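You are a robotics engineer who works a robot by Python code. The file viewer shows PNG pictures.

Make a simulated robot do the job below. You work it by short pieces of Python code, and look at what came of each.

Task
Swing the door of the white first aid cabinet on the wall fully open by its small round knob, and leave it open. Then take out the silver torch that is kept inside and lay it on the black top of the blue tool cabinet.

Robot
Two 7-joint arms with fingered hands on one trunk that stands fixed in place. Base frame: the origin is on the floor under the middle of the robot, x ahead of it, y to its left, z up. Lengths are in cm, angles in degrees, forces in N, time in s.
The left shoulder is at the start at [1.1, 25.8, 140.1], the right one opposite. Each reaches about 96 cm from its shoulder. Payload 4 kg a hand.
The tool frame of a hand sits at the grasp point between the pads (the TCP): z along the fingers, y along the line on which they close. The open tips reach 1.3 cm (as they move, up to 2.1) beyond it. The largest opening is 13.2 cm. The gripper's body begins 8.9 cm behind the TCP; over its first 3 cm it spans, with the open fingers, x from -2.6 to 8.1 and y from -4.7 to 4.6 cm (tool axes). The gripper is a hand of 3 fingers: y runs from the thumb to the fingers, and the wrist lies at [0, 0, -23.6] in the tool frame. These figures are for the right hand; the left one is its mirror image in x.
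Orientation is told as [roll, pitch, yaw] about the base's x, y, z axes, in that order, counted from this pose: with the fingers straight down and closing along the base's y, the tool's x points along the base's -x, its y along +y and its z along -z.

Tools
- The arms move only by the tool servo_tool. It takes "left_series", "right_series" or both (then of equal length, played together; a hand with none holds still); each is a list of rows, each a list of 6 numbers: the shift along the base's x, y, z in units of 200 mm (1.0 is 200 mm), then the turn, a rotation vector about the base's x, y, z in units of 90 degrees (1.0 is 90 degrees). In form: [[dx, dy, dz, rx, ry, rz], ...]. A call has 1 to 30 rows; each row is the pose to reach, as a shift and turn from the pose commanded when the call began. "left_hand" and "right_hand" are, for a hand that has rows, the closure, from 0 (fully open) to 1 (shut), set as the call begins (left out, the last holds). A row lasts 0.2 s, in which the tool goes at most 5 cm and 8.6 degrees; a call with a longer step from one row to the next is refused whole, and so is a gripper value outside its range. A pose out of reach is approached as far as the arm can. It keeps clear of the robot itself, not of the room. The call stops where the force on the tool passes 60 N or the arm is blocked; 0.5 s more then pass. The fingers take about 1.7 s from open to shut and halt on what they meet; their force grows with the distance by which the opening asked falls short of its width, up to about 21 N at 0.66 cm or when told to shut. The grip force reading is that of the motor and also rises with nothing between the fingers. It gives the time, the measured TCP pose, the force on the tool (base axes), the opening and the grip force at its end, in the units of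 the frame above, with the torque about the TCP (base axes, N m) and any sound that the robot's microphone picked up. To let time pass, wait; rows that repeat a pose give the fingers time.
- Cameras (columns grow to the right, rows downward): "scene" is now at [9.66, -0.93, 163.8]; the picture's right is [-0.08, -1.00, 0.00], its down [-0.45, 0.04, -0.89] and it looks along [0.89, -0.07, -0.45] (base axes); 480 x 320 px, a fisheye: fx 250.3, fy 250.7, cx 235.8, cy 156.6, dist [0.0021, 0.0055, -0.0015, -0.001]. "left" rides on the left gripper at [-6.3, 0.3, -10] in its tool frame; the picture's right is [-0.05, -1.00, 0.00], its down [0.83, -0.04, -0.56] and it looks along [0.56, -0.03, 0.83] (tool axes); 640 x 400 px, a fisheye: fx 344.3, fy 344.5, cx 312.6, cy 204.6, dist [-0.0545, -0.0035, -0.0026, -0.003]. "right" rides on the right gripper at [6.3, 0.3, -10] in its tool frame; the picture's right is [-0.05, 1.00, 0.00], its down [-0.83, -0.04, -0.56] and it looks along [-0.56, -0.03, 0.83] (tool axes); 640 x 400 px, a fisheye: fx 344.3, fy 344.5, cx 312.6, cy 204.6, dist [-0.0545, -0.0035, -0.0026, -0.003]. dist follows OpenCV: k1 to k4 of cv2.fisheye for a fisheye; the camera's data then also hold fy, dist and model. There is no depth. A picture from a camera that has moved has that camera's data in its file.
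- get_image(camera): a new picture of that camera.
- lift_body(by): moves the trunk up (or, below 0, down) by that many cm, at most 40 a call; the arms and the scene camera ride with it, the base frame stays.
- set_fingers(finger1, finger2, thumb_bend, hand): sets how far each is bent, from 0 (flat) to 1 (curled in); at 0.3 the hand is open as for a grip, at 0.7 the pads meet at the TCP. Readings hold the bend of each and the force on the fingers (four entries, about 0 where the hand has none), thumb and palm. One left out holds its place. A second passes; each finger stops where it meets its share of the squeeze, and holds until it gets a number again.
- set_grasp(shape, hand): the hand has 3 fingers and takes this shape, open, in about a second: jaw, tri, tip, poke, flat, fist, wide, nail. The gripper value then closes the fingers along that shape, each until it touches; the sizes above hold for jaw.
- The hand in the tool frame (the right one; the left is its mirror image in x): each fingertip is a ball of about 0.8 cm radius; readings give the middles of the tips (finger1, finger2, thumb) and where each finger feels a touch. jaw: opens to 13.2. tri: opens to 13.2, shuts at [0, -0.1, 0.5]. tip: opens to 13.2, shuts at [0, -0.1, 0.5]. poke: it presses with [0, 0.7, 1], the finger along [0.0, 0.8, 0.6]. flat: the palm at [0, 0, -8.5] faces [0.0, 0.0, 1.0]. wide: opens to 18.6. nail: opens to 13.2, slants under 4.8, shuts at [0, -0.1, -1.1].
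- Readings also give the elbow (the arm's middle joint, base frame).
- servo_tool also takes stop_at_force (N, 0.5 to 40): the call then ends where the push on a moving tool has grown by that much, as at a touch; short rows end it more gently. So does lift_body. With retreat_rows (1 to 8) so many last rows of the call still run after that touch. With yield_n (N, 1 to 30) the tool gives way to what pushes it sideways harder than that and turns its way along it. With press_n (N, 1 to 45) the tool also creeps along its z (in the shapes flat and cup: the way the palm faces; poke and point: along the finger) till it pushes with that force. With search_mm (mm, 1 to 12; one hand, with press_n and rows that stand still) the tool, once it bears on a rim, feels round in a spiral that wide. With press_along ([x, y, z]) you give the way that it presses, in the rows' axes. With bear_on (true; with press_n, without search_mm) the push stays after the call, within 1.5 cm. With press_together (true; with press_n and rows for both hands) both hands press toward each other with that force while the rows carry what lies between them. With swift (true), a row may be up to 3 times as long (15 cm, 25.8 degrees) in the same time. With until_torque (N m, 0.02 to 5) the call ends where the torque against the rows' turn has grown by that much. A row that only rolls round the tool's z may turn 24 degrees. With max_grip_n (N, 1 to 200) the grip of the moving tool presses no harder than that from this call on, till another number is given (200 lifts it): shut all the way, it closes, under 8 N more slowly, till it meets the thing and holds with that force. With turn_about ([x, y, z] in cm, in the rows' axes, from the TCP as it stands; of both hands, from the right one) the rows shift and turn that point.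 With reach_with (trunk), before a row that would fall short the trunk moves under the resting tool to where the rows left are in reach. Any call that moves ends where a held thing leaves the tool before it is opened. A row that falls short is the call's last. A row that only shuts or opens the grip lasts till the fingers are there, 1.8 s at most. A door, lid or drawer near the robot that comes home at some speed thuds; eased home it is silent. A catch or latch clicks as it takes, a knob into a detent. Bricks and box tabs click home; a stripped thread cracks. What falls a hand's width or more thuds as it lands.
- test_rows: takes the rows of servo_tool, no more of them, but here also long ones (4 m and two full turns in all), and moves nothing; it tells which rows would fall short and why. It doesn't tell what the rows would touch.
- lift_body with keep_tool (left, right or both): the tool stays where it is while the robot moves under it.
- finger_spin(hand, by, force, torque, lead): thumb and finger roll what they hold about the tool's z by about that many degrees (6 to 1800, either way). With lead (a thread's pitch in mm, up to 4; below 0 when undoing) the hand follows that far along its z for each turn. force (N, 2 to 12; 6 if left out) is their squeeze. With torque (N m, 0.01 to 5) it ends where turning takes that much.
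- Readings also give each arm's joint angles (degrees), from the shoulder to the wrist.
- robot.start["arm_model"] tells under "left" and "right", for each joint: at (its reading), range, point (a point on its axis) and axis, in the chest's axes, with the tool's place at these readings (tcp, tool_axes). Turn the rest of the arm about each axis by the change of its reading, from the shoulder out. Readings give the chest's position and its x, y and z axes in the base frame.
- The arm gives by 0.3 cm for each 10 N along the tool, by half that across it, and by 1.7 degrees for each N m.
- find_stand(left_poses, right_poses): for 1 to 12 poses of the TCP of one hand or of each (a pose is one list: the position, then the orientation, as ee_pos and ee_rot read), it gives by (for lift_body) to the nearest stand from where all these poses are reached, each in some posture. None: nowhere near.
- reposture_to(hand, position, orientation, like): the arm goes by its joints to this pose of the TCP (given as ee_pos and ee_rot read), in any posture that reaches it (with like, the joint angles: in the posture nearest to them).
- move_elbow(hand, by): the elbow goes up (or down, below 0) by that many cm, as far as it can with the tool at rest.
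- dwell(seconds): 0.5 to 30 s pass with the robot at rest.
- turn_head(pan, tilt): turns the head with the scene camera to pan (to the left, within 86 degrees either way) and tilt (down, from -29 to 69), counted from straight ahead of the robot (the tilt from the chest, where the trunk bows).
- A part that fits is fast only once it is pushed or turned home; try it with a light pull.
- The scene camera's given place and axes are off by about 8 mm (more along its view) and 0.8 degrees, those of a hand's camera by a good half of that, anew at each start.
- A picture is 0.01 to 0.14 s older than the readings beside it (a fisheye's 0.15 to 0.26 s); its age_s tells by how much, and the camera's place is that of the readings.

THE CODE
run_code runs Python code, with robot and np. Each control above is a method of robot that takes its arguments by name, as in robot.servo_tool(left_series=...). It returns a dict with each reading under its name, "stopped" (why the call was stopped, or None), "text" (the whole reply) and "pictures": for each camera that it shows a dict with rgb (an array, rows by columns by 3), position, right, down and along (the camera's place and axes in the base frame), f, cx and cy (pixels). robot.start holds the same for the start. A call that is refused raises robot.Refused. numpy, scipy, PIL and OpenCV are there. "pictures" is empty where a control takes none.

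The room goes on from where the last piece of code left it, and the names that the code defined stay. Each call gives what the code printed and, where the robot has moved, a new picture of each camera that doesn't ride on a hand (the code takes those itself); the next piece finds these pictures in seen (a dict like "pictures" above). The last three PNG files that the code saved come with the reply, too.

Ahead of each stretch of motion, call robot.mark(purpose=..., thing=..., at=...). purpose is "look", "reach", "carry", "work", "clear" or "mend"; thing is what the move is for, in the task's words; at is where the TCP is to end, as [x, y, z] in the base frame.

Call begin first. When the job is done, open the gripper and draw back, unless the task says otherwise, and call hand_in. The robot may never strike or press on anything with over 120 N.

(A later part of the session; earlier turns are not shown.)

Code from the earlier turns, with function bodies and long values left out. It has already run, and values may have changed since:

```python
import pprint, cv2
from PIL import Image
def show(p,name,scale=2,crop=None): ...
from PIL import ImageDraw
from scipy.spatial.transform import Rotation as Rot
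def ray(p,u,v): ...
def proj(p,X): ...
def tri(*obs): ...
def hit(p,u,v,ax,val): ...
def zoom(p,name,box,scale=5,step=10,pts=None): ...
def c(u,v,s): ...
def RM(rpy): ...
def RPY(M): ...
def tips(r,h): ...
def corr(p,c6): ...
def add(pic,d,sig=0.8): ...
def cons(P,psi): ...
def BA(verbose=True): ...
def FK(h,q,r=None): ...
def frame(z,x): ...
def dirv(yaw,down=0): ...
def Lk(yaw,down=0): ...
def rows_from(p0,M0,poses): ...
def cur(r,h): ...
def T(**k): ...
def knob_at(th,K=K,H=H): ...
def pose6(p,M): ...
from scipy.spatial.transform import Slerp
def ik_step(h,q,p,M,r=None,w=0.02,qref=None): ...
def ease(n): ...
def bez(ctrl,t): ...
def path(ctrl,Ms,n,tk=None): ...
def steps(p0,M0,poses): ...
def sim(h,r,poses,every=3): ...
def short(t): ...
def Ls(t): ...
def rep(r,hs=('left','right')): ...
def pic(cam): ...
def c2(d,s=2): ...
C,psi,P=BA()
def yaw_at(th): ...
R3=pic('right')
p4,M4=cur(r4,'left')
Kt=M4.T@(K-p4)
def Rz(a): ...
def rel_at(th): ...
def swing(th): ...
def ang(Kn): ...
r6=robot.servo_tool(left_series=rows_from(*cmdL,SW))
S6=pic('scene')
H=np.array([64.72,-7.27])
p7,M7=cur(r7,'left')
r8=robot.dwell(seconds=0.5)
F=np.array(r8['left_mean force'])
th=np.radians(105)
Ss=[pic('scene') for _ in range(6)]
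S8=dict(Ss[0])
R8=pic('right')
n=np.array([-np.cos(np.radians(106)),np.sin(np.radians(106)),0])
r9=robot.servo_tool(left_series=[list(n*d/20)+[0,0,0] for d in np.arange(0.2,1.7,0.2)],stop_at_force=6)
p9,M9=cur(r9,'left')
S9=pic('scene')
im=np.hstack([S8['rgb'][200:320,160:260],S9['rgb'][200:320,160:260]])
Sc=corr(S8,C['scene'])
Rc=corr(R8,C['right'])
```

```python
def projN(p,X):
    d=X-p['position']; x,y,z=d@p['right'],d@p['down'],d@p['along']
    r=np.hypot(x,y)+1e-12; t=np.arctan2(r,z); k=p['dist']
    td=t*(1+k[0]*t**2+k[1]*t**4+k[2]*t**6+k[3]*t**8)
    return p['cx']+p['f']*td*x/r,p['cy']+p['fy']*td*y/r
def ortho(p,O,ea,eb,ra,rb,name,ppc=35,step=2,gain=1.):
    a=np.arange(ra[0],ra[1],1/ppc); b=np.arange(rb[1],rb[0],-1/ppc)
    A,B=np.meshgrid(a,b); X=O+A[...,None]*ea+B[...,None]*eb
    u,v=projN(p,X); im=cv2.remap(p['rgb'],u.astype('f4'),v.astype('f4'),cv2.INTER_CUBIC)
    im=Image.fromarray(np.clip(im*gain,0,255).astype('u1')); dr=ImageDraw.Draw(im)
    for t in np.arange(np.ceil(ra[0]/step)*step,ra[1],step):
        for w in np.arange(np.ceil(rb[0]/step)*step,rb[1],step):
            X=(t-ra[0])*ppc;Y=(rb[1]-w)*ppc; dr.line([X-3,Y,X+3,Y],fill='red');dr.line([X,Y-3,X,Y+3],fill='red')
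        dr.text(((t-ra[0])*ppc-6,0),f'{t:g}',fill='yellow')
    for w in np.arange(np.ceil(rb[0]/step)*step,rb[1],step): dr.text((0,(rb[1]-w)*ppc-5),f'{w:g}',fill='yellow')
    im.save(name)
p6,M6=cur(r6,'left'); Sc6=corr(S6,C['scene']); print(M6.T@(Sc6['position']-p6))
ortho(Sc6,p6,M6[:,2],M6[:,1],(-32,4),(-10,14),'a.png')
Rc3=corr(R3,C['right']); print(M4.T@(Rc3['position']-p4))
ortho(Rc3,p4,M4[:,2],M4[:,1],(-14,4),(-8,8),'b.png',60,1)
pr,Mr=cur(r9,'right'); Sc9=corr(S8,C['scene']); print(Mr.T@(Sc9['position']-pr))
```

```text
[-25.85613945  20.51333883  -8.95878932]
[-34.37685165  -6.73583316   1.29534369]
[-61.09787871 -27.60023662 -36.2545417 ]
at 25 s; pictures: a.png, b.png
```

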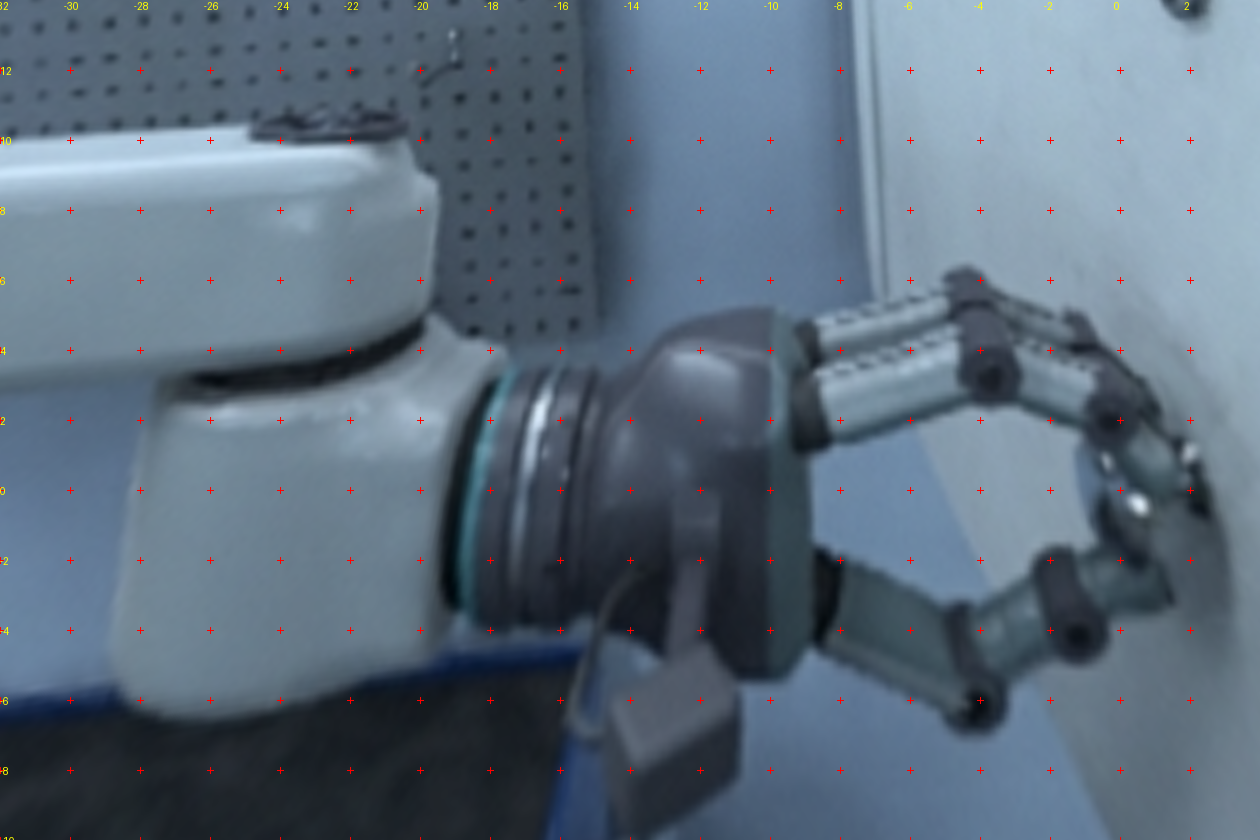

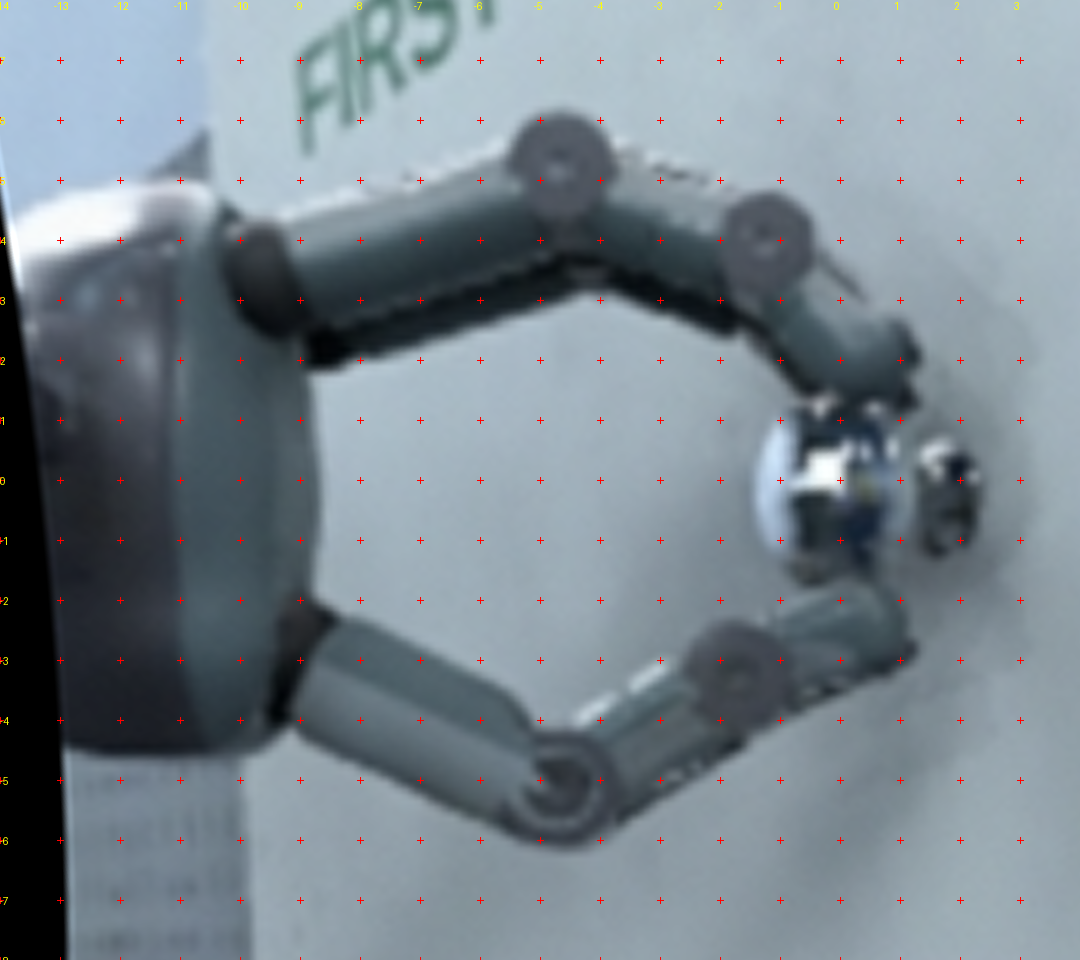

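```python
FLOOR=126.35
def torch_pts(tail,head,rb=1.35,rh=1.85,Lh=3.0,Lc=2.0):
    tail=np.array(tail,float);head=np.array(head,float);a=head-tail;L=np.linalg.norm(a);a/=L
    u=np.cross(a,[0,0,1]);u/=np.linalg.norm(u);v=np.cross(u,a);out=[]
    for s_,r_ in((0,rb),(L-Lh-Lc,rb),(L-Lh,rh),(L,rh)):
        out.append([tail+a*s_+r_*(np.cos(t)*u+np.sin(t)*v) for t in np.linspace(0,2*np.pi,24,endpoint=False)])
    return np.array(out).reshape(-1,3)
def overlay(p,name,box,scale,pts,gain=1.):
    im=Image.fromarray(np.clip(p['rgb']*gain,0,255).astype('u1')).crop(box); im=im.resize((im.width*scale,im.height*scale),Image.BICUBIC); dr=ImageDraw.Draw(im)
    u,v=projN(p,np.array(pts))
    for a,b in zip(u,v):
        X=(a-box[0]+.5)*scale;Y=(b-box[1]+.5)*scale; dr.ellipse([X-1.5,Y-1.5,X+1.5,Y+1.5],fill='red')
    im.save(name)
tail=np.array([70.7,-39.9,127.7]);head=np.array([74.9,-24.6,128.35])
tp=torch_pts(tail,head)
overlay(Sc,'a.png',(275,140,355,185),15,tp,1.4);overlay(Rc,'b.png',(345,205,430,295),11,tp,1.3)
def boxpts(lo,hi,n=0.5):
    g=[np.linspace(l,h,max(2,int((h-l)/n)+1)) for l,h in zip(lo,hi)]
    X=np.stack(np.meshgrid(*g,indexing='ij'),-1).reshape(-1,3)
    return X[(np.isclose(X,lo)|np.isclose(X,hi)).any(1)]
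def cyl(r,z0,z1): return np.array([[r*np.cos(t),r*np.sin(t),z] for t in np.linspace(0,6.283,36) for z in np.arange(z0,z1,.5)])
HB=np.vstack([boxpts([-2.7,-4.7,-13.0],[2.7,4.6,-8.9]),boxpts([2.7,-2,-13],[8.3,2.4,-8.9]),cyl(3.3,-18.5,-13),cyl(4.8,-28.5,-18.5)])
def sdbox(X,lo,hi):
    q=np.maximum(np.array(lo)-X,X-np.array(hi)); return np.linalg.norm(np.maximum(q,0),axis=-1)+np.minimum(q.max(-1),0)
CAB={'shelf':([67.2,-42,140.05],[80,-8,141.4]),'shelf2':([67.2,-42,155],[80,-8,156.6]),'side':([66.5,-43,125.2],[80,-41.8,171]),'floor':([66.5,-43,125.2],[80,-7,FLOOR]),'back':([77.5,-43,125],[81,-7,171])}
def clear(p,M,pts=HB):
    X=p+pts@M.T; return {k:round(float(sdbox(X,*b).min()),2) for k,b in CAB.items()}
def gpose(s_,phi,beta,y0,dz,tail=None,head=None):
    tail=globals()['tail'] if tail is None else tail; head=globals()['head'] if head is None else head
    a=(head-tail)/np.linalg.norm(head-tail); f=np.cross(a,[0,0,1]);f/=np.linalg.norm(f);up=np.cross(f,a)
    ph,be=np.radians([phi,beta]); y=f*np.sin(ph)+up*np.cos(ph); z0=f*np.cos(ph)-up*np.sin(ph)
    z=z0*np.cos(be)+a*np.sin(be); M=np.column_stack([np.cross(y,z),y,z]); c_=tail+a*s_
    return c_-y0*y-dz*z0-0.45*z,M,c_
for s_ in(4.5,5.5,6.5):
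  for beta in(0,12,24):
    for y0 in(0,1.2):
        best=None
        for phi in range(35,70):
            p,M,c_=gpose(s_,phi,beta,y0,0.7); cl=clear(p,M)
            if cl['shelf']>=0.5: best=(phi,cl)
        print(s_,beta,y0,best)
```

```text
4.5 0 0 (43, {'shelf': 0.5, 'shelf2': 11.57, 'side': 4.35, 'floor': 6.52, 'back': 9.02})
4.5 0 1.2 (48, {'shelf': 0.59, 'shelf2': 10.78, 'side': 4.36, 'floor': 6.95, 'back': 9.05})
4.5 12 0 (45, {'shelf': 0.58, 'shelf2': 11.78, 'side': 2.25, 'floor': 7.07, 'back': 9.5})
4.5 12 1.2 (51, {'shelf': 0.52, 'shelf2': 10.67, 'side': 2.19, 'floor': 7.52, 'back': 9.3})
4.5 24 0 (48, {'shelf': 0.51, 'shelf2': 11.7, 'side': -0.15, 'floor': 6.42, 'back': 9.33})
4.5 24 1.2 (53, {'shelf': 0.67, 'shelf2': 11.04, 'side': -0.13, 'floor': 6.77, 'back': 9.46})
5.5 0 0 (42, {'shelf': 0.53, 'shelf2': 11.74, 'side': 5.36, 'floor': 6.27, 'back': 8.9})
5.5 0 1.2 (47, {'shelf': 0.6, 'shelf2': 10.96, 'side': 5.37, 'floor': 6.69, 'back': 8.95})
5.5 12 0 (44, {'shelf': 0.59, 'shelf2': 11.94, 'side': 3.26, 'floor': 6.83, 'back': 9.41})
5.5 12 1.2 (50, {'shelf': 0.51, 'shelf2': 10.84, 'side': 3.19, 'floor': 7.3, 'back': 9.21})
5.5 24 0 (47, {'shelf': 0.52, 'shelf2': 11.85, 'side': 0.73, 'floor': 6.2, 'back': 9.21})
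5.5 24 1.2 (52, {'shelf': 0.65, 'shelf2': 11.19, 'side': 0.71, 'floor': 6.56, 'back': 9.35})
6.5 0 0 (41, {'shelf': 0.52, 'shelf2': 11.91, 'side': 6.37, 'floor': 6.03, 'back': 8.77})
6.5 0 1.2 (46, {'shelf': 0.62, 'shelf2': 11.14, 'side': 6.38, 'floor': 6.44, 'back': 8.84})
6.5 12 0 (43, {'shelf': 0.62, 'shelf2': 12.09, 'side': 4.27, 'floor': 6.58, 'back': 9.32})
6.5 12 1.2 (49, {'shelf': 0.53, 'shelf2': 11.01, 'side': 4.2, 'floor': 7.07, 'back': 9.12})
6.5 24 0 (46, {'shelf': 0.52, 'shelf2': 11.99, 'side': 1.65, 'floor': 5.97, 'back': 9.1})
6.5 24 1.2 (51, {'shelf': 0.65, 'shelf2': 11.35, 'side': 1.61, 'floor': 6.35, 'back': 9.22})
at 25 s; pictures: a.png, b.png
```

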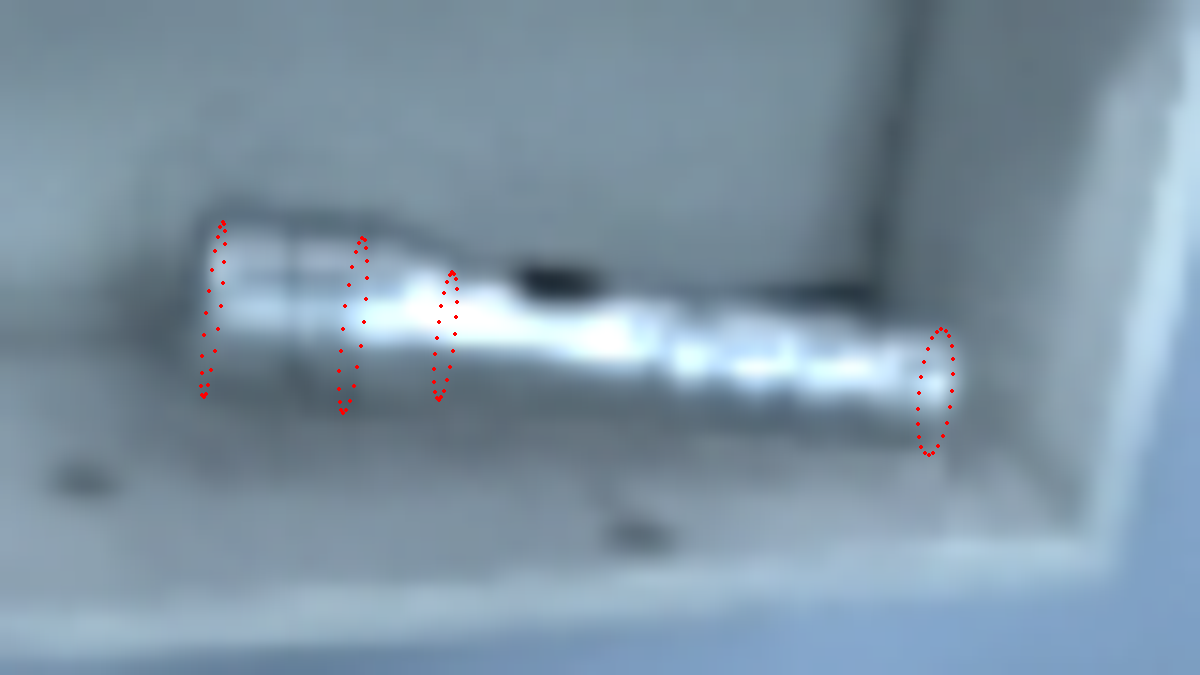

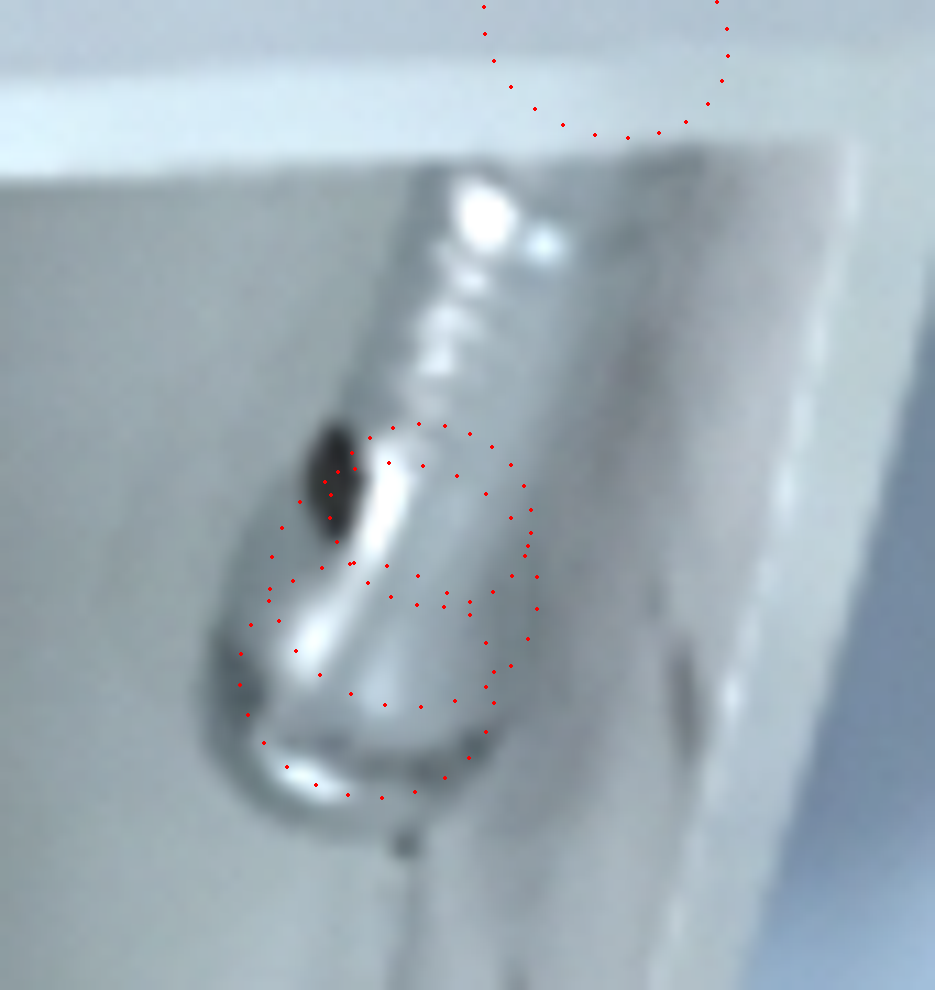

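```python
tail=np.array([70.5,-39.8,127.8]);head=np.array([74.4,-24.3,128.6])
pG,MG,cG=gpose(5.5,50,12,1.2,0.7); print(pG,RPY(MG),MG[:,2])
pr,Mr=cur(r9,'right')
preR=pG+[-11,0,0.8]
Mmid=frame(dirv(5,25),[0,0,-1])
PR=path([pr,[52,-53,135],[52,-39,130],preR],[Mr,Mmid,MG],28); print(steps(pr,Mr,PR))
print(short(T(right_series=rows_from(pr,Mr,PR+[(pG,MG)]))))
b=sim('right',r9,PR+[(pG,MG)],4)
# door as a box in its own frame
thD=np.radians(105); dD=np.array([-np.sin(thD),-np.cos(thD),0]); nD=np.array([-np.cos(thD),np.sin(thD),0])
def sd_door(X):
    d=np.atleast_2d(X)-[H[0],H[1],0]; return sdbox(np.column_stack([d@dD,d@nD,d[:,2]]),[0,-1.8,125.2],[35.8,0,171])
def arm_door(pts):
    t=np.linspace(0,1,20)[:,None]
    return round(float(sd_door(pts[1]*(1-t)+pts[3]*t).min()),1),round(float(sd_door(pts[3]*(1-t)+pts[5]*t).min()),1)
def held(c_,yaw,roll):
    a=(head-tail)/np.linalg.norm(head-tail)
    Rr=Rz(yaw)@Rot.from_rotvec(a*np.radians(roll)).as_matrix()
    return np.array(c_)+Rr@(pG-cG),Rr@MG
for dzT in(0,-15,-30):
    rr=dict(r9); rr['chest position']=list(np.array(r9['chest position'])+[0,0,dzT]); rr['right_joint angles']=list(b[-1][0])
    seq=[held([60,-33,130],0,0),held([55,-30,118],10,-10),held([55,-20,107],25,-20),held([54,-5,104],45,-25),held([53,10,104],60,-25),held([52,22,103],70,-10),held([52,28,98.6],75,5)]
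    print('trunk',dzT)
    o=sim('right',rr,seq,1); print([arm_door(x[1]) for x in o])
```

```text
[ 70.21411772 -34.16534848 128.1722146 ] [ 41.02090227  12.0033155  -96.27027803] [ 0.66954501  0.08428326 -0.73797413]
(np.float64(1.48), np.float64(10.24))
right hand would fall short: row 25, 26, 27, 28, 29 (row 25: joint 2, 5 at its end (1 is at the shoulder); short by 0.2 cm and 43.0 degrees; another posture of the arm reaches the last pose)
0 [ 50. -59. 137.] q [ 118.  121. -118.  125.   51.   -7. -152.] elb [-11. -57. 132.] wr [ 26. -60. 137.] 0.0 0.0
4 [ 50. -56. 136.] q [ 122.  120. -122.  128.   35.  -15. -119.] elb [-11. -57. 131.] wr [ 27. -57. 138.] 0.0 0.0
8 [ 51. -53. 135.] q [ 115.  115. -117.  132.   31.  -26.  -82.] elb [ -9. -58. 134.] wr [ 28. -53. 140.] 0.0 0.0
12 [ 52. -47. 133.] q [ 104.  107. -106.  135.   41.  -34.  -51.] elb [ -6. -59. 138.] wr [ 31. -49. 142.] 0.0 0.0
16 [ 54. -42. 131.] q [ 95.  97. -97. 136.  40. -47.  -4.] elb [ -0. -60. 140.] wr [ 34. -42. 143.] 0.0 0.0
20 [ 56. -38. 130.] q [ 86.  86. -85. 133.  49. -60.  32.] elb [  7. -59. 140.] wr [ 38. -38. 145.] 0.0 0.0
24 [ 58. -35. 129.] q [ 79.  78. -74. 127.  58. -65.  55.] elb [ 11. -58. 139.] wr [ 42. -36. 146.] 0.0 0.0
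28 [ 70. -34. 128.] q [ 76.  58. -68. 101.  60. -66.  55.] elb [ 21. -53. 136.] wr [ 54. -36. 146.] 0.0 0.0
trunk 0
0 [ 58. -33. 130.] q [ 73.  73. -64. 126.  61. -70.  65.] elb [ 13. -58. 138.] wr [ 43. -35. 148.] 0.0 0.0
1 [ 53. -30. 118.] q [ 53.  84. -75. 135.  26. -43.  77.] elb [  7. -59. 137.] wr [ 35. -34. 132.] 0.0 0.1
2 [ 53. -20. 107.] q [ 28.  67. -68. 119. -13. -27.  87.] elb [  9. -56. 127.] wr [ 35. -30. 118.] 0.0 0.1
3 [ 53.  -6. 103.] q [ 33.  51. -75. 109. -15. -15.  75.] elb [ 14. -50. 120.] wr [ 37. -21. 113.] 0.0 0.0
4 [ 52.   9. 103.] q [ 50.  35. -92.  99.  -4. -12.  69.] elb [ 24. -43. 121.] wr [ 41. -10. 113.] 0.0 0.0
5 [ 51.  21. 103.] q [  82.   11. -122.   88.   28.   -8.   73.] elb [ 34. -30. 134.] wr [ 46.   3. 117.] 0.0 0.1
6 [51. 27. 99.] q [  71.   -4. -101.   69.   83.  -38.    9.] elb [ 33. -20. 129.] wr [ 50.  12. 118.] 0.0 0.1
[(38.8, 30.4), (38.8, 32.0), (38.8, 28.4), (38.8, 22.4), (38.1, 14.1), (27.7, 4.2), (19.2, 2.4)]
trunk -15
0 [ 58. -33. 130.] q [ 88.  64. -56. 117.  74. -88.  59.] elb [ 18. -55. 126.] wr [ 43. -35. 148.] 0.0 0.0
1 [ 53. -30. 118.] q [ 72.  84. -65. 139.  57. -58.  64.] elb [  7. -59. 124.] wr [ 35. -34. 132.] 0.0 0.0
2 [ 53. -20. 107.] q [ 49.  77. -71. 136.  17. -38.  73.] elb [ 10. -58. 119.] wr [ 35. -30. 118.] 0.0 0.1
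3 [ 53.  -6. 103.] q [ 50.  59. -76. 128.  14. -29.  60.] elb [ 17. -53. 112.] wr [ 38. -21. 113.] 0.0 0.0
4 [ 52.   9. 103.] q [ 61.  39. -85. 118.  27. -28.  49.] elb [ 26. -45. 111.] wr [ 41. -10. 113.] 0.0 0.0
5 [ 51.  21. 103.] q [ 73.  18. -86. 103.  61. -42.  29.] elb [ 33. -33. 115.] wr [ 46.   3. 117.] 0.0 0.1
6 [51. 27. 99.] q [ 74.   0. -83.  81.  77. -56.  15.] elb [ 34. -23. 116.] wr [ 50.  12. 117.] 0.0 0.0
[(38.8, 30.4), (38.8, 32.0), (38.8, 28.4), (38.8, 22.4), (38.3, 14.1), (32.6, 8.1), (23.0, 8.2)]
trunk -30
0 [ 58. -33. 130.] q [ 106.   50.  -55.   97.   78. -102.   53.] elb [ 23. -50. 118.] wr [ 43. -35. 148.] 0.0 0.0
1 [ 53. -30. 118.] q [ 89.  74. -55. 130.  77. -78.  56.] elb [ 13. -58. 112.] wr [ 35. -34. 132.] 0.0 0.0
2 [ 53. -20. 107.] q [ 70.  76. -63. 141.  51. -52.  59.] elb [ 11. -58. 108.] wr [ 35. -30. 118.] 0.0 0.0
3 [ 53.  -6. 103.] q [ 66.  59. -67. 136.  43. -43.  51.] elb [ 20. -54. 103.] wr [ 38. -21. 113.] 0.0 0.0
4 [ 52.   9. 103.] q [ 71.  38. -72. 124.  49. -43.  42.] elb [ 28. -44. 102.] wr [ 41. -10. 113.] 0.0 0.0
5 [ 51.  21. 103.] q [ 80.  15. -72. 104.  72. -57.  28.] elb [ 34. -32. 105.] wr [ 46.   3. 117.] 0.0 0.0
6 [51. 27. 99.] q [ 84.  -2. -72.  81.  83. -69.  17.] elb [ 35. -22. 107.] wr [ 50.  12. 117.] 0.0 0.0
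[(41.5, 30.4), (41.6, 32.0), (41.6, 28.4), (41.6, 22.4), (41.3, 14.1), (35.8, 8.9), (26.8, 11.4)]
at 25 s; pictures: scene
```

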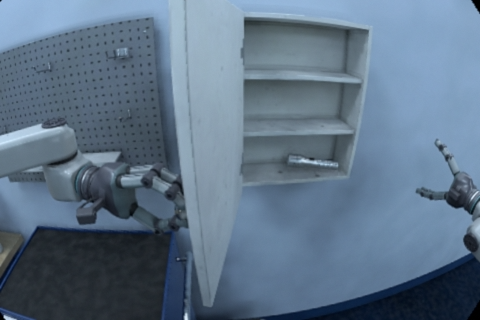

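```python
def ease2(n,k=0.25):
    t=np.arange(1,n+1)/n; v=np.minimum(1,np.minimum((t-0.5/n)/k+.15,(1-t+0.5/n)/k+.15)); return np.cumsum(v)/v.sum()
def path2(ctrl,Ms,n,k=0.2):
    ang_=np.r_[0,np.cumsum([Rot.from_matrix(Ms[i+1]@Ms[i].T).magnitude() for i in range(len(Ms)-1)])]
    sl=Slerp(ang_/ang_[-1],Rot.from_matrix(np.array(Ms)))
    return [(bez(ctrl,t),sl(min(t,1)).as_matrix()) for t in ease2(n,k)]
print(Rot.from_matrix(MG@Mr.T).as_rotvec(degrees=True))
cand={}
for nm,Ms in {'direct':[Mr,MG],'below25':[Mr,frame(dirv(5,25),[0,0,-1]),MG],'below45':[Mr,frame(dirv(5,45),[0,0,-1]),MG],'below45l':[Mr,frame(dirv(20,40),[0,0,-1]),MG],'up25':[Mr,frame(dirv(5,25),[0,0,1]),MG],'up45':[Mr,frame(dirv(5,45),[0,0,1]),MG],'up25r':[Mr,frame(dirv(-15,25),[0,0,1]),MG]}.items():
    PR=path2([pr,[54,-52,135],[54,-39,130],preR],Ms,28); cand[nm]=PR
    print(nm,steps(pr,Mr,PR),short(T(right_series=rows_from(pr,Mr,PR+[(pG,MG)]))))
print(robot.find_stand(right_poses=[pose6(pG,MG),pose6(*held([52,28,98.6],75,5))])['text'])
```

```text
[-150.29136806   -6.05727273   66.65142911]
direct (np.float64(1.29), np.float64(6.87)) every row is in reach
below25 (np.float64(1.29), np.float64(8.38)) right hand would fall short: row 25, 26, 27, 28, 29 (row 25: joint 2, 5 at its end (1 is at the shoulder); short by 0.2 cm and 43.0 degrees; another posture of the arm reaches the last pose)
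below45 (np.float64(1.29), np.float64(8.54)) right hand would fall short: row 25, 26, 27, 28, 29 (row 25: joint 2, 5 at its end (1 is at the shoulder); short by 0.3 cm and 40.0 degrees; another posture of the arm reaches the last pose)
below45l (np.float64(1.29), np.float64(8.75)) right hand would fall short: row 25, 26, 27, 28, 29 (row 25: joint 2, 5 at its end (1 is at the shoulder); short by 0.2 cm and 39.0 degrees; another posture of the arm reaches the last pose)
up25 (np.float64(1.29), np.float64(7.06)) every row is in reach
up45 (np.float64(1.29), np.float64(7.18)) every row is in reach
up25r (np.float64(1.29), np.float64(7.49)) every row is in reach
by: -10.0
at 25 s; pictures: scene
```

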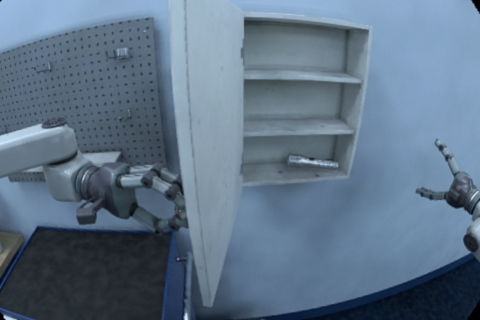

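```python
up=np.array([0,0,9.])
PR=path2([pr,[54,-52,138],[54,-39,139],preR+up],[Mr,MG],25); 
PR=PR+PR[-1:]*0
z9=M9[:,2]
pPark=np.array([39,39,154.]); MPark=Lk(-55,25)
back=[(p9-z9*d,M9) for d in(0,0,0,0.5,1.6,3.2,5.2)]
pb=back[-1][0]
tt=np.linspace(0,1,19)[1:]; tt=1-(1-tt)**1.35
sl=Slerp([0,1],Rot.from_matrix([M9,MPark]))
PL=back+[(bez([pb,pb-z9*10,[39,30,152],pPark],t),sl(t).as_matrix()) for t in tt]
print(len(PL),len(PR),steps(p9,M9,PL),steps(pr,Mr,PR))
print(short(T(left_series=rows_from(p9,M9,PL),right_series=rows_from(pr,Mr,PR))))
a=sim('left',r9,PL,4); b=sim('right',r9,PR,4); print([arm_door(x[1]) for x in a[::4]])
print([min(clear(*x).values()) for x in PR[::3]])
seq=[held([60,-33,130],0,0),held([55,-30,118],10,-10),held([55,-20,107],25,-20),held([54,-5,104],45,-25),held([53,10,104],60,-25),held([52,22,103],70,-10),held([52,28,98.6],75,5)]
chain=PR[2::3]+[PR[-1],(pG+up,MG),(seq[0][0]+up,seq[0][1])]+[(p+[0,0,28],M) for p,M in seq[2:]]
print(short(T(right_series=rows_from(pr,Mr,chain))))
o=sim('right',r9,PR+chain[9:],3)
```

```text
25 25 (np.float64(2.33), np.float64(4.24)) (np.float64(1.37), np.float64(7.69))
left hand would fall short: row 10, 11, 12, 13, 14, 15, 16, 17, 18, 19, 20, 21, 22, 23, 24, 25 (row 10: joint 3, 5 at its end (1 is at the shoulder); short by 0.6 cm and 1.0 degrees; another posture of the arm reaches the last pose)
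0 [ 35.   3. 144.] q [ 131.   58. -119.  116. -161.  -55.  -91.] elb [ 18.  53. 152.] wr [ 42.  25. 145.] 0.0 0.0
4 [ 36.   5. 144.] q [ 129.   60. -116.  116. -164.  -57.  -88.] elb [ 17.  54. 151.] wr [ 43.  27. 145.] 0.0 0.0
8 [ 38.  12. 145.] q [ 151.   66. -139.  115. -164.  -62.  -86.] elb [ 11.  56. 153.] wr [ 42.  35. 147.] 0.0 0.0
12 [ 39.  21. 147.] q [ 159.   68. -147.  106. -164.  -70.  -80.] elb [  9.  57. 153.] wr [ 44.  43. 150.] 2.7 12.5
16 [ 39.  29. 151.] q [ 160.   68. -147.   92. -164.  -82.  -73.] elb [  8.  57. 153.] wr [ 46.  51. 154.] 4.9 25.6
20 [ 39.  35. 153.] q [ 160.   66. -147.   78. -164.  -93.  -67.] elb [  9.  56. 154.] wr [ 46.  59. 157.] 6.4 34.7
24 [ 39.  39. 154.] q [ 158.   64. -147.   68. -164. -100.  -64.] elb [ 10.  56. 154.] wr [ 46.  63. 160.] 7.4 39.4
0 [ 50. -59. 137.] q [ 113.  119. -115.  124.   52.   -3. -155.] elb [-12. -57. 133.] wr [ 26. -61. 137.] 0.0 0.0
4 [ 51. -55. 137.] q [  89.  113. -100.  118.   29.   11. -146.] elb [ -9. -58. 140.] wr [ 29. -61. 139.] 0.0 0.0
8 [ 53. -50. 138.] q [  70.  108.  -80.  111.   -1.   20. -140.] elb [ -6. -59. 143.] wr [ 32. -60. 143.] 0.0 0.0
12 [ 54. -45. 138.] q [  54.  103.  -56.  105.  -36.   31. -129.] elb [ -2. -60. 144.] wr [ 35. -55. 148.] 0.0 0.0
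16 [ 56. -40. 138.] q [  53.   88.  -37.  101.  -74.   53. -122.] elb [  5. -60. 140.] wr [ 39. -49. 152.] 0.0 0.0
20 [ 58. -36. 138.] q [  67.   72.  -39.  101.  -99.   75. -132.] elb [ 13. -58. 137.] wr [ 42. -41. 155.] 0.0 0.0
24 [ 59. -34. 138.] q [  74.   66.  -45.  100. -108.   82. -141.] elb [ 17. -56. 138.] wr [ 43. -36. 155.] 0.0 0.0
[(37.7, 25.9), (37.7, 27.5), (37.7, 35.4), (37.7, 43.2), (37.7, 50.9), (37.7, 55.4), (37.7, 56.7)]
[29.13, 27.49, 25.24, 21.37, 16.86, 13.14, 12.24, 11.38, 10.66]
every row is in reach
0 [ 50. -59. 137.] q [ 113.  119. -115.  124.   52.   -3. -155.] elb [-12. -57. 133.] wr [ 26. -61. 137.] 0.0 0.0
3 [ 51. -57. 137.] q [  95.  115. -104.  120.   36.    8. -148.] elb [-10. -58. 138.] wr [ 28. -61. 138.] 0.0 0.0
6 [ 52. -53. 138.] q [  79.  110.  -90.  114.   14.   16. -143.] elb [ -8. -59. 142.] wr [ 30. -61. 141.] 0.0 0.0
9 [ 53. -49. 138.] q [  66.  107.  -75.  109.   -9.   23. -137.] elb [ -5. -59. 144.] wr [ 33. -59. 144.] 0.0 0.0
12 [ 54. -45. 138.] q [  54.  103.  -56.  105.  -36.   31. -129.] elb [ -2. -60. 144.] wr [ 35. -55. 148.] 0.0 0.0
15 [ 55. -41. 138.] q [  50.   93.  -39.  102.  -65.   46. -122.] elb [  3. -60. 142.] wr [ 38. -51. 151.] 0.0 0.0
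18 [ 57. -38. 138.] q [  60.   79.  -36.  101.  -88.   65. -125.] elb [  9. -59. 138.] wr [ 40. -45. 154.] 0.0 0.0
21 [ 58. -35. 138.] q [  70.   69.  -41.  101. -102.   78. -136.] elb [ 15. -57. 137.] wr [ 42. -39. 155.] 0.0 0.0
24 [ 59. -34. 138.] q [  74.   66.  -45.  100. -108.   82. -141.] elb [ 17. -56. 138.] wr [ 43. -36. 155.] 0.0 0.0
27 [ 53. -20. 135.] q [  65.   75.  -49.  123. -110.   50. -144.] elb [ 12. -58. 137.] wr [ 35. -30. 146.] 0.0 0.0
30 [ 51.  21. 131.] q [  86.   16.  -78.   85.  -91.   49. -172.] elb [ 34. -32. 138.] wr [ 45.   3. 145.] 0.2 1.7
31 [ 51.  27. 127.] q [  88.   -0.  -80.   67.  -90.   61. -172.] elb [ 35. -23. 139.] wr [ 47.  12. 145.] 1.0 7.5
at 25 s; pictures: scene
```

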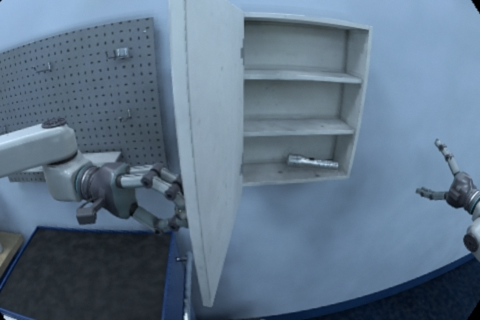

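```python
def mkL(pPark,MPark,mid):
    sl=Slerp([0,1],Rot.from_matrix([M9,MPark]))
    return back+[(bez([pb,pb-z9*8,mid,pPark],t),sl(t).as_matrix()) for t in tt]
for pPark,yaw,dn in(([42,36,154],-60,-10),([42,36,154],-60,-20),([44,36,154],-50,-10),([40,34,154],-75,-15)):
    PL=mkL(np.array(pPark,float),Lk(yaw,dn),[41,27,151])
    print(pPark,yaw,dn,steps(p9,M9,PL),short(T(left_series=rows_from(p9,M9,PL),right_series=rows_from(pr,Mr,PR))))
    a=sim('left',r9,PL,12)
```

```text
[42, 36, 154] -60 -10 (np.float64(2.08), np.float64(3.72)) left hand would fall short: row 12, 13, 14, 15, 16, 17, 18, 19, 20, 21, 22, 23, 24, 25 (row 12: joint 3, 5 at its end (1 is at the shoulder); short by 1.1 cm and 2.0 degrees; another posture of the arm reaches the last pose)
0 [ 35.   3. 144.] q [ 131.   58. -119.  116. -161.  -55.  -91.] elb [ 18.  53. 152.] wr [ 42.  25. 145.] 0.0 0.0
12 [ 39.  19. 147.] q [ 159.   79. -147.  114. -164.  -60.  -87.] elb [  6.  59. 147.] wr [ 40.  42. 145.] 0.8 3.4
24 [ 42.  36. 154.] q [  61.  112.  -45.  113. -160.  -52.  -82.] elb [ -7.  58. 147.] wr [ 30.  56. 150.] 0.0 0.0
[42, 36, 154] -60 -20 (np.float64(2.08), np.float64(3.97)) left hand would fall short: row 13, 14, 15, 16, 17, 18, 19, 20, 21, 22, 23, 24, 25 (row 13: joint 3, 5 at its end (1 is at the shoulder); short by 1.9 cm and 3.0 degrees; another posture of the arm reaches the last pose)
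0 [ 35.   3. 144.] q [ 131.   58. -119.  116. -161.  -55.  -91.] elb [ 18.  53. 152.] wr [ 42.  25. 145.] 0.0 0.0
12 [ 39.  19. 147.] q [ 159.   82. -147.  116. -164.  -59.  -88.] elb [  6.  59. 145.] wr [ 40.  42. 144.] 0.4 1.5
24 [ 42.  36. 154.] q [  64.  110.  -53.  113. -148.  -53.  -95.] elb [ -7.  59. 146.] wr [ 31.  55. 146.] 0.0 0.0
[44, 36, 154] -50 -10 (np.float64(2.09), np.float64(4.44)) left hand would fall short: row 11, 12, 13, 14, 15, 16, 17, 18, 19, 20, 21, 22, 23, 24, 25 (row 11: joint 3, 5 at its end (1 is at the shoulder); short by 0.3 cm and 1.0 degrees; another posture of the arm reaches the last pose)
0 [ 35.   3. 144.] q [ 131.   58. -119.  116. -161.  -55.  -91.] elb [ 18.  53. 152.] wr [ 42.  25. 145.] 0.0 0.0
12 [ 40.  19. 147.] q [ 159.   80. -147.  116. -164.  -57.  -88.] elb [  6.  59. 146.] wr [ 40.  42. 145.] 1.3 5.4
24 [ 44.  36. 154.] q [  56.  116.  -41.  117. -154.  -41.  -88.] elb [ -9.  57. 149.] wr [ 29.  54. 150.] 0.0 0.0
[40, 34, 154] -75 -15 (np.float64(2.03), np.float64(2.83)) left hand would fall short: row 14, 15, 16, 17, 18, 19, 20, 21, 22, 23, 24, 25 (row 14: joint 3, 5 at its end (1 is at the shoulder); short by 1.1 cm and 1.0 degrees; another posture of the arm reaches the last pose)
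0 [ 35.   3. 144.] q [ 131.   58. -119.  116. -161.  -55.  -91.] elb [ 18.  53. 152.] wr [ 42.  25. 145.] 0.0 0.0
12 [ 39.  19. 147.] q [ 155.   78. -143.  113. -164.  -64.  -86.] elb [  7.  59. 147.] wr [ 41.  43. 145.] 0.0 0.0
24 [ 40.  34. 154.] q [  66.  104.  -50.  108. -159.  -65.  -81.] elb [ -3.  59. 144.] wr [ 34.  56. 148.] 0.0 0.0
at 25 s; pictures: scene
```

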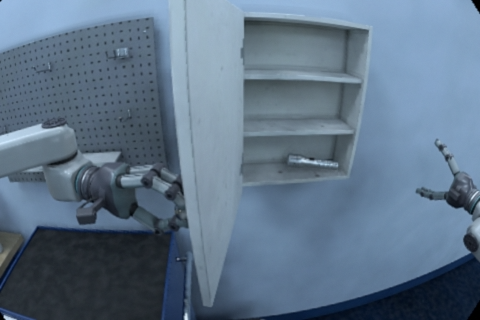

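```python
def mkL(pPark,MPark,mid):
    sl=Slerp([0,1],Rot.from_matrix([M9,MPark]))
    return back+[(bez([pb,pb-z9*5,mid,pPark],t),sl(t).as_matrix()) for t in tt]
for pPark,yaw,dn in(([42,22,165],-90,-15),([42,24,166],-85,-20),([42,20,163],-100,-10),([46,26,164],-70,-20)):
    PL=mkL(np.array(pPark,float),Lk(yaw,dn),[40,17,156])
    print(pPark,yaw,dn,steps(p9,M9,PL),short(T(left_series=rows_from(p9,M9,PL),right_series=rows_from(pr,Mr,PR))))
    a=sim('left',r9,PL,12)
```

```text
[42, 22, 165] -90 -15 (np.float64(2.0), np.float64(1.94)) every row is in reach
0 [ 35.   3. 144.] q [ 131.   58. -119.  116. -161.  -55.  -91.] elb [ 18.  53. 152.] wr [ 42.  25. 145.] 0.0 0.0
12 [ 39.  14. 149.] q [ 131.   73. -115.  112. -164.  -63.  -83.] elb [ 11.  57. 147.] wr [ 43.  37. 148.] 0.0 0.0
24 [ 42.  22. 165.] q [ 127.   78.  -95.  102. -164.  -59.  -65.] elb [  9.  58. 146.] wr [ 42.  45. 159.] 0.0 0.0
[42, 24, 166] -85 -20 (np.float64(2.0), np.float64(2.46)) every row is in reach
0 [ 35.   3. 144.] q [ 131.   58. -119.  116. -161.  -55.  -91.] elb [ 18.  53. 152.] wr [ 42.  25. 145.] 0.0 0.0
12 [ 39.  14. 149.] q [ 128.   75. -112.  114. -164.  -60.  -83.] elb [ 11.  58. 146.] wr [ 42.  37. 147.] 0.0 0.0
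24 [ 42.  24. 166.] q [ 114.   83.  -80.  105. -164.  -54.  -66.] elb [  8.  59. 144.] wr [ 40.  46. 158.] 0.0 0.0
[42, 20, 163] -100 -10 (np.float64(2.0), np.float64(1.18)) every row is in reach
0 [ 35.   3. 144.] q [ 131.   58. -119.  116. -161.  -55.  -91.] elb [ 18.  53. 152.] wr [ 42.  25. 145.] 0.0 0.0
12 [ 39.  14. 149.] q [ 131.   70. -116.  108. -164.  -68.  -82.] elb [ 13.  57. 149.] wr [ 45.  37. 148.] 0.0 0.0
24 [ 42.  20. 163.] q [ 123.   71.  -94.   95. -164.  -70.  -66.] elb [ 13.  57. 148.] wr [ 46.  43. 159.] 0.0 0.0
[46, 26, 164] -70 -20 (np.float64(2.0), np.float64(3.33)) every row is in reach
0 [ 35.   3. 144.] q [ 131.   58. -119.  116. -161.  -55.  -91.] elb [ 18.  53. 152.] wr [ 42.  25. 145.] 0.0 0.0
12 [ 39.  14. 149.] q [ 138.   78. -122.  118. -164.  -54.  -85.] elb [  9.  59. 146.] wr [ 40.  38. 147.] 0.0 0.0
24 [ 46.  26. 164.] q [ 159.   85. -129.  109. -164.  -42.  -72.] elb [  5.  59. 144.] wr [ 38.  47. 156.] 0.0 0.0
at 25 s; pictures: scene
```

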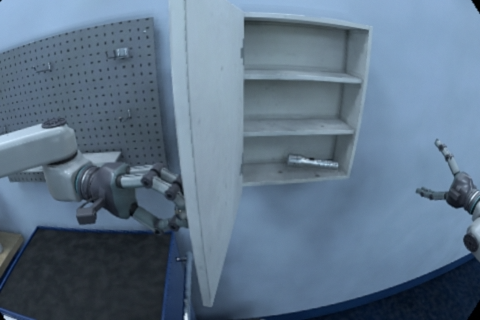

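```python
pPark=np.array([42,24,166.]);MPark=Lk(-85,-20)
back=[(p9-z9*d,M9) for d in(0,0,0,0,0.7,2.3,4.8)]; pb=back[-1][0]
tt=np.linspace(0,1,13)[1:]; tt=1-(1-tt)**1.4
PL=mkL(pPark,MPark,[40,17,156]); print(steps(p9,M9,PL))
t=T(left_series=rows_from(p9,M9,PL)); print(t)
assert 'every row' in t
robot.mark(purpose='clear',thing='small round knob of the first aid cabinet',at=[float(v) for v in pPark])
r10=robot.servo_tool(left_series=rows_from(p9,M9,PL),left_hand=0.0)
rep(r10,('left',))
S10=pic('scene');L10=pic('left')
im=np.hstack([S9['rgb'][200:320,160:260],S10['rgb'][200:320,160:260]]); Image.fromarray(im).resize((1200,720),Image.BICUBIC).save('a.png')
show(L10,'l.png',1.5)
```

```text
(np.float64(2.95), np.float64(3.79))
every row is in reach
t 32.2 stopped None
time: 32.2
left_ee_pos: [42.45, 24.19, 166.01]
left_ee_rot: [110.6, 0.0, -174.2]
left_contact_force: [0.5, -0.7, 0.0]
left_moment: [0.01, 0.0, -0.03]
left_grip_width: 13.13
left_grasp_force: 0.1
left_shape: jaw
left_bend: [0.3, 0.3, 0.27]
left_finger forces: [0.0, 0.0, 0.0, 0.1, 0.0, 0.0]
left_fingertips: [[-1.14, 7.47, 0.55], [1.19, 7.44, 0.5], [-0.03, -7.48, 0.52]]
left_joint angles: [149.3, 81.2, -118.6, 104.0, -156.7, -54.5, -71.2]
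left_elbow: [6.7, 59.03, 145.89]
left joints allow a turn about the tool's z of: [100.0, -250.0]
trunk travel left (down, up): [-42.6, 3.5]
chest position: [-2.89, -0.04, 139.73]
chest axes: [[1.0, 0.0, -0.0055], [0.0, 1.0, 0.0002], [0.0055, -0.0002, 1.0]]
head pan, tilt: [-4.8, 26.6]
at 32 s; pictures: scene, a.png, l.png
```

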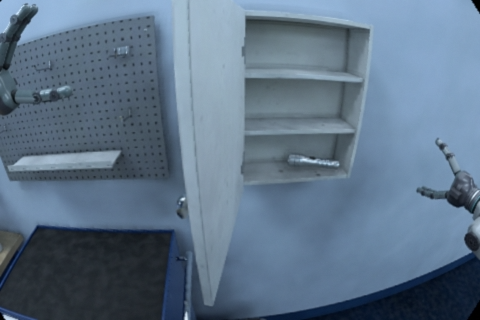

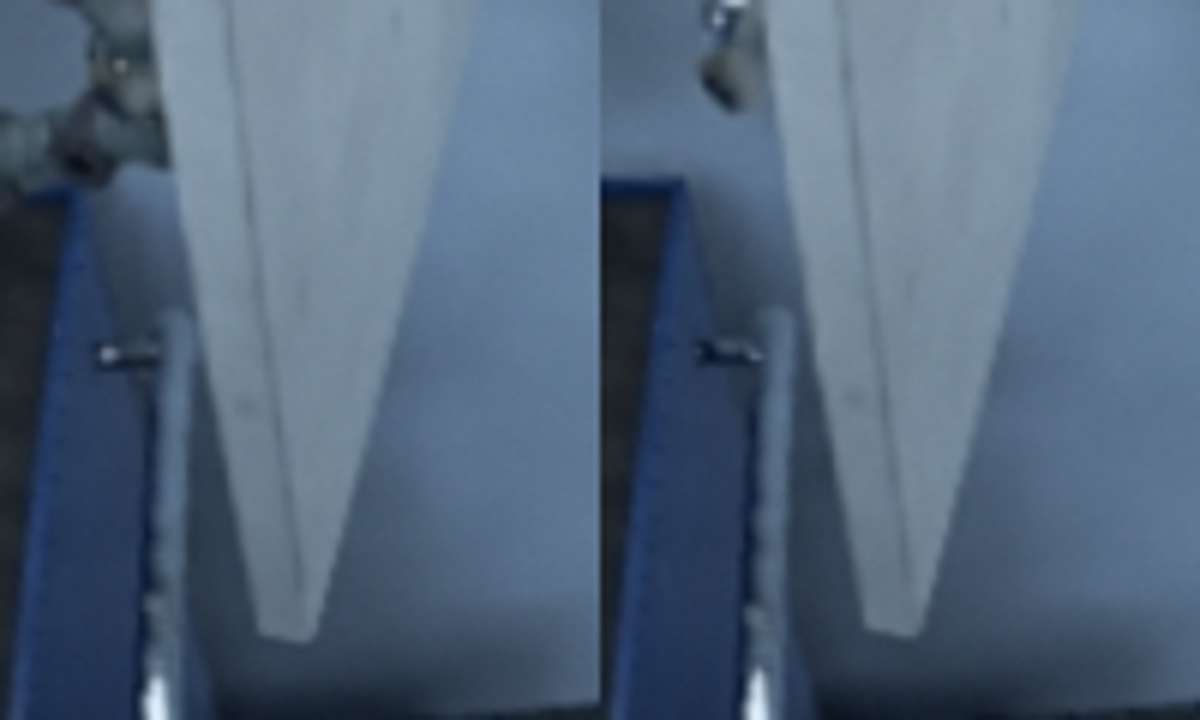

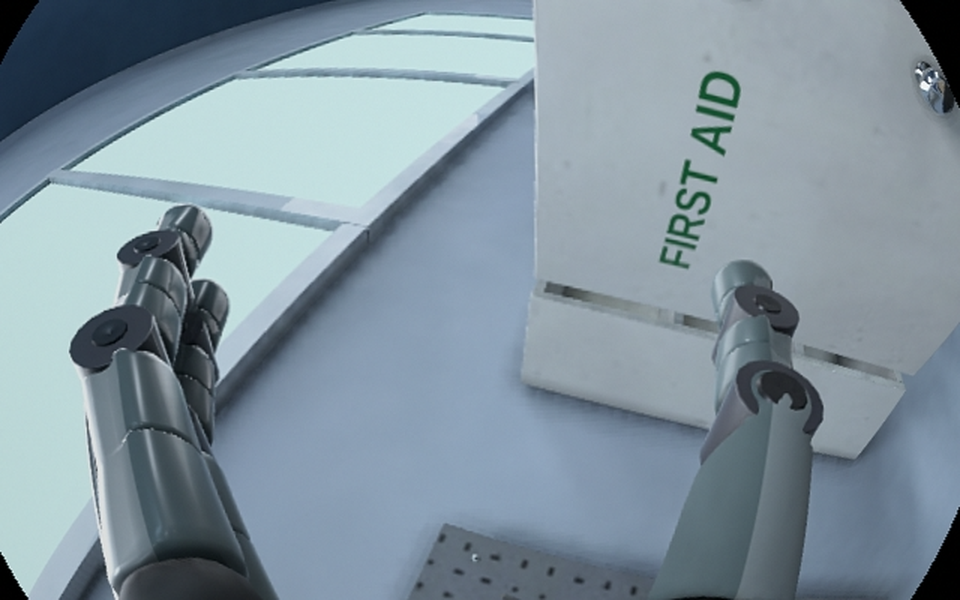

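```python
pr,Mr=cur(r10,'right')
PR=path2([pr,[54,-52,138],[54,-39,139],preR+up],[Mr,MG],23); print(steps(pr,Mr,PR))
t=T(right_series=rows_from(pr,Mr,PR+[(pG+up,MG)])); print(t); assert 'every row' in t
robot.mark(purpose='reach',thing='silver torch',at=[float(v) for v in preR+up])
r11=robot.servo_tool(right_series=rows_from(pr,Mr,PR),right_hand=0.48)
rep(r11,('right',)); print(preR+up,RPY(MG))
S11=pic('scene');R11=pic('right'); show(R11,'r.png',2)
```

```text
(np.float64(1.49), np.float64(8.36))
every row is in reach
t 37.3 stopped None
time: 37.3
right_ee_pos: [59.41, -34.04, 137.88]
right_ee_rot: [41.2, 12.0, -96.2]
right_contact_force: [-0.1, 0.2, 0.0]
right_moment: [0.0, 0.01, 0.0]
right_grip_width: 6.81
right_grasp_force: 0.0
right_shape: jaw
right_bend: [0.5, 0.5, 0.49]
right_finger forces: [0.0, 0.0, 0.0, 0.1, 0.0, 0.0]
right_fingertips: [[1.16, 4.27, 0.51], [-1.12, 4.26, 0.44], [0.01, -4.43, 0.42]]
right_joint angles: [-11.8, 134.1, 9.6, 101.9, -58.2, 34.9, -147.8]
right_elbow: [9.12, -49.85, 163.07]
right joints allow a turn about the tool's z of: [330.0, -30.0]
trunk travel left (down, up): [-42.6, 3.5]
chest position: [-2.71, 0.1, 140.04]
chest axes: [[1.0, 0.0, -0.0061], [0.0, 1.0, -0.0005], [0.0061, 0.0005, 1.0]]
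head pan, tilt: [-4.8, 26.6]
[ 59.21411772 -34.16534848 137.9722146 ] [ 41.02090227  12.0033155  -96.27027803]
at 37 s; pictures: scene, r.png
```

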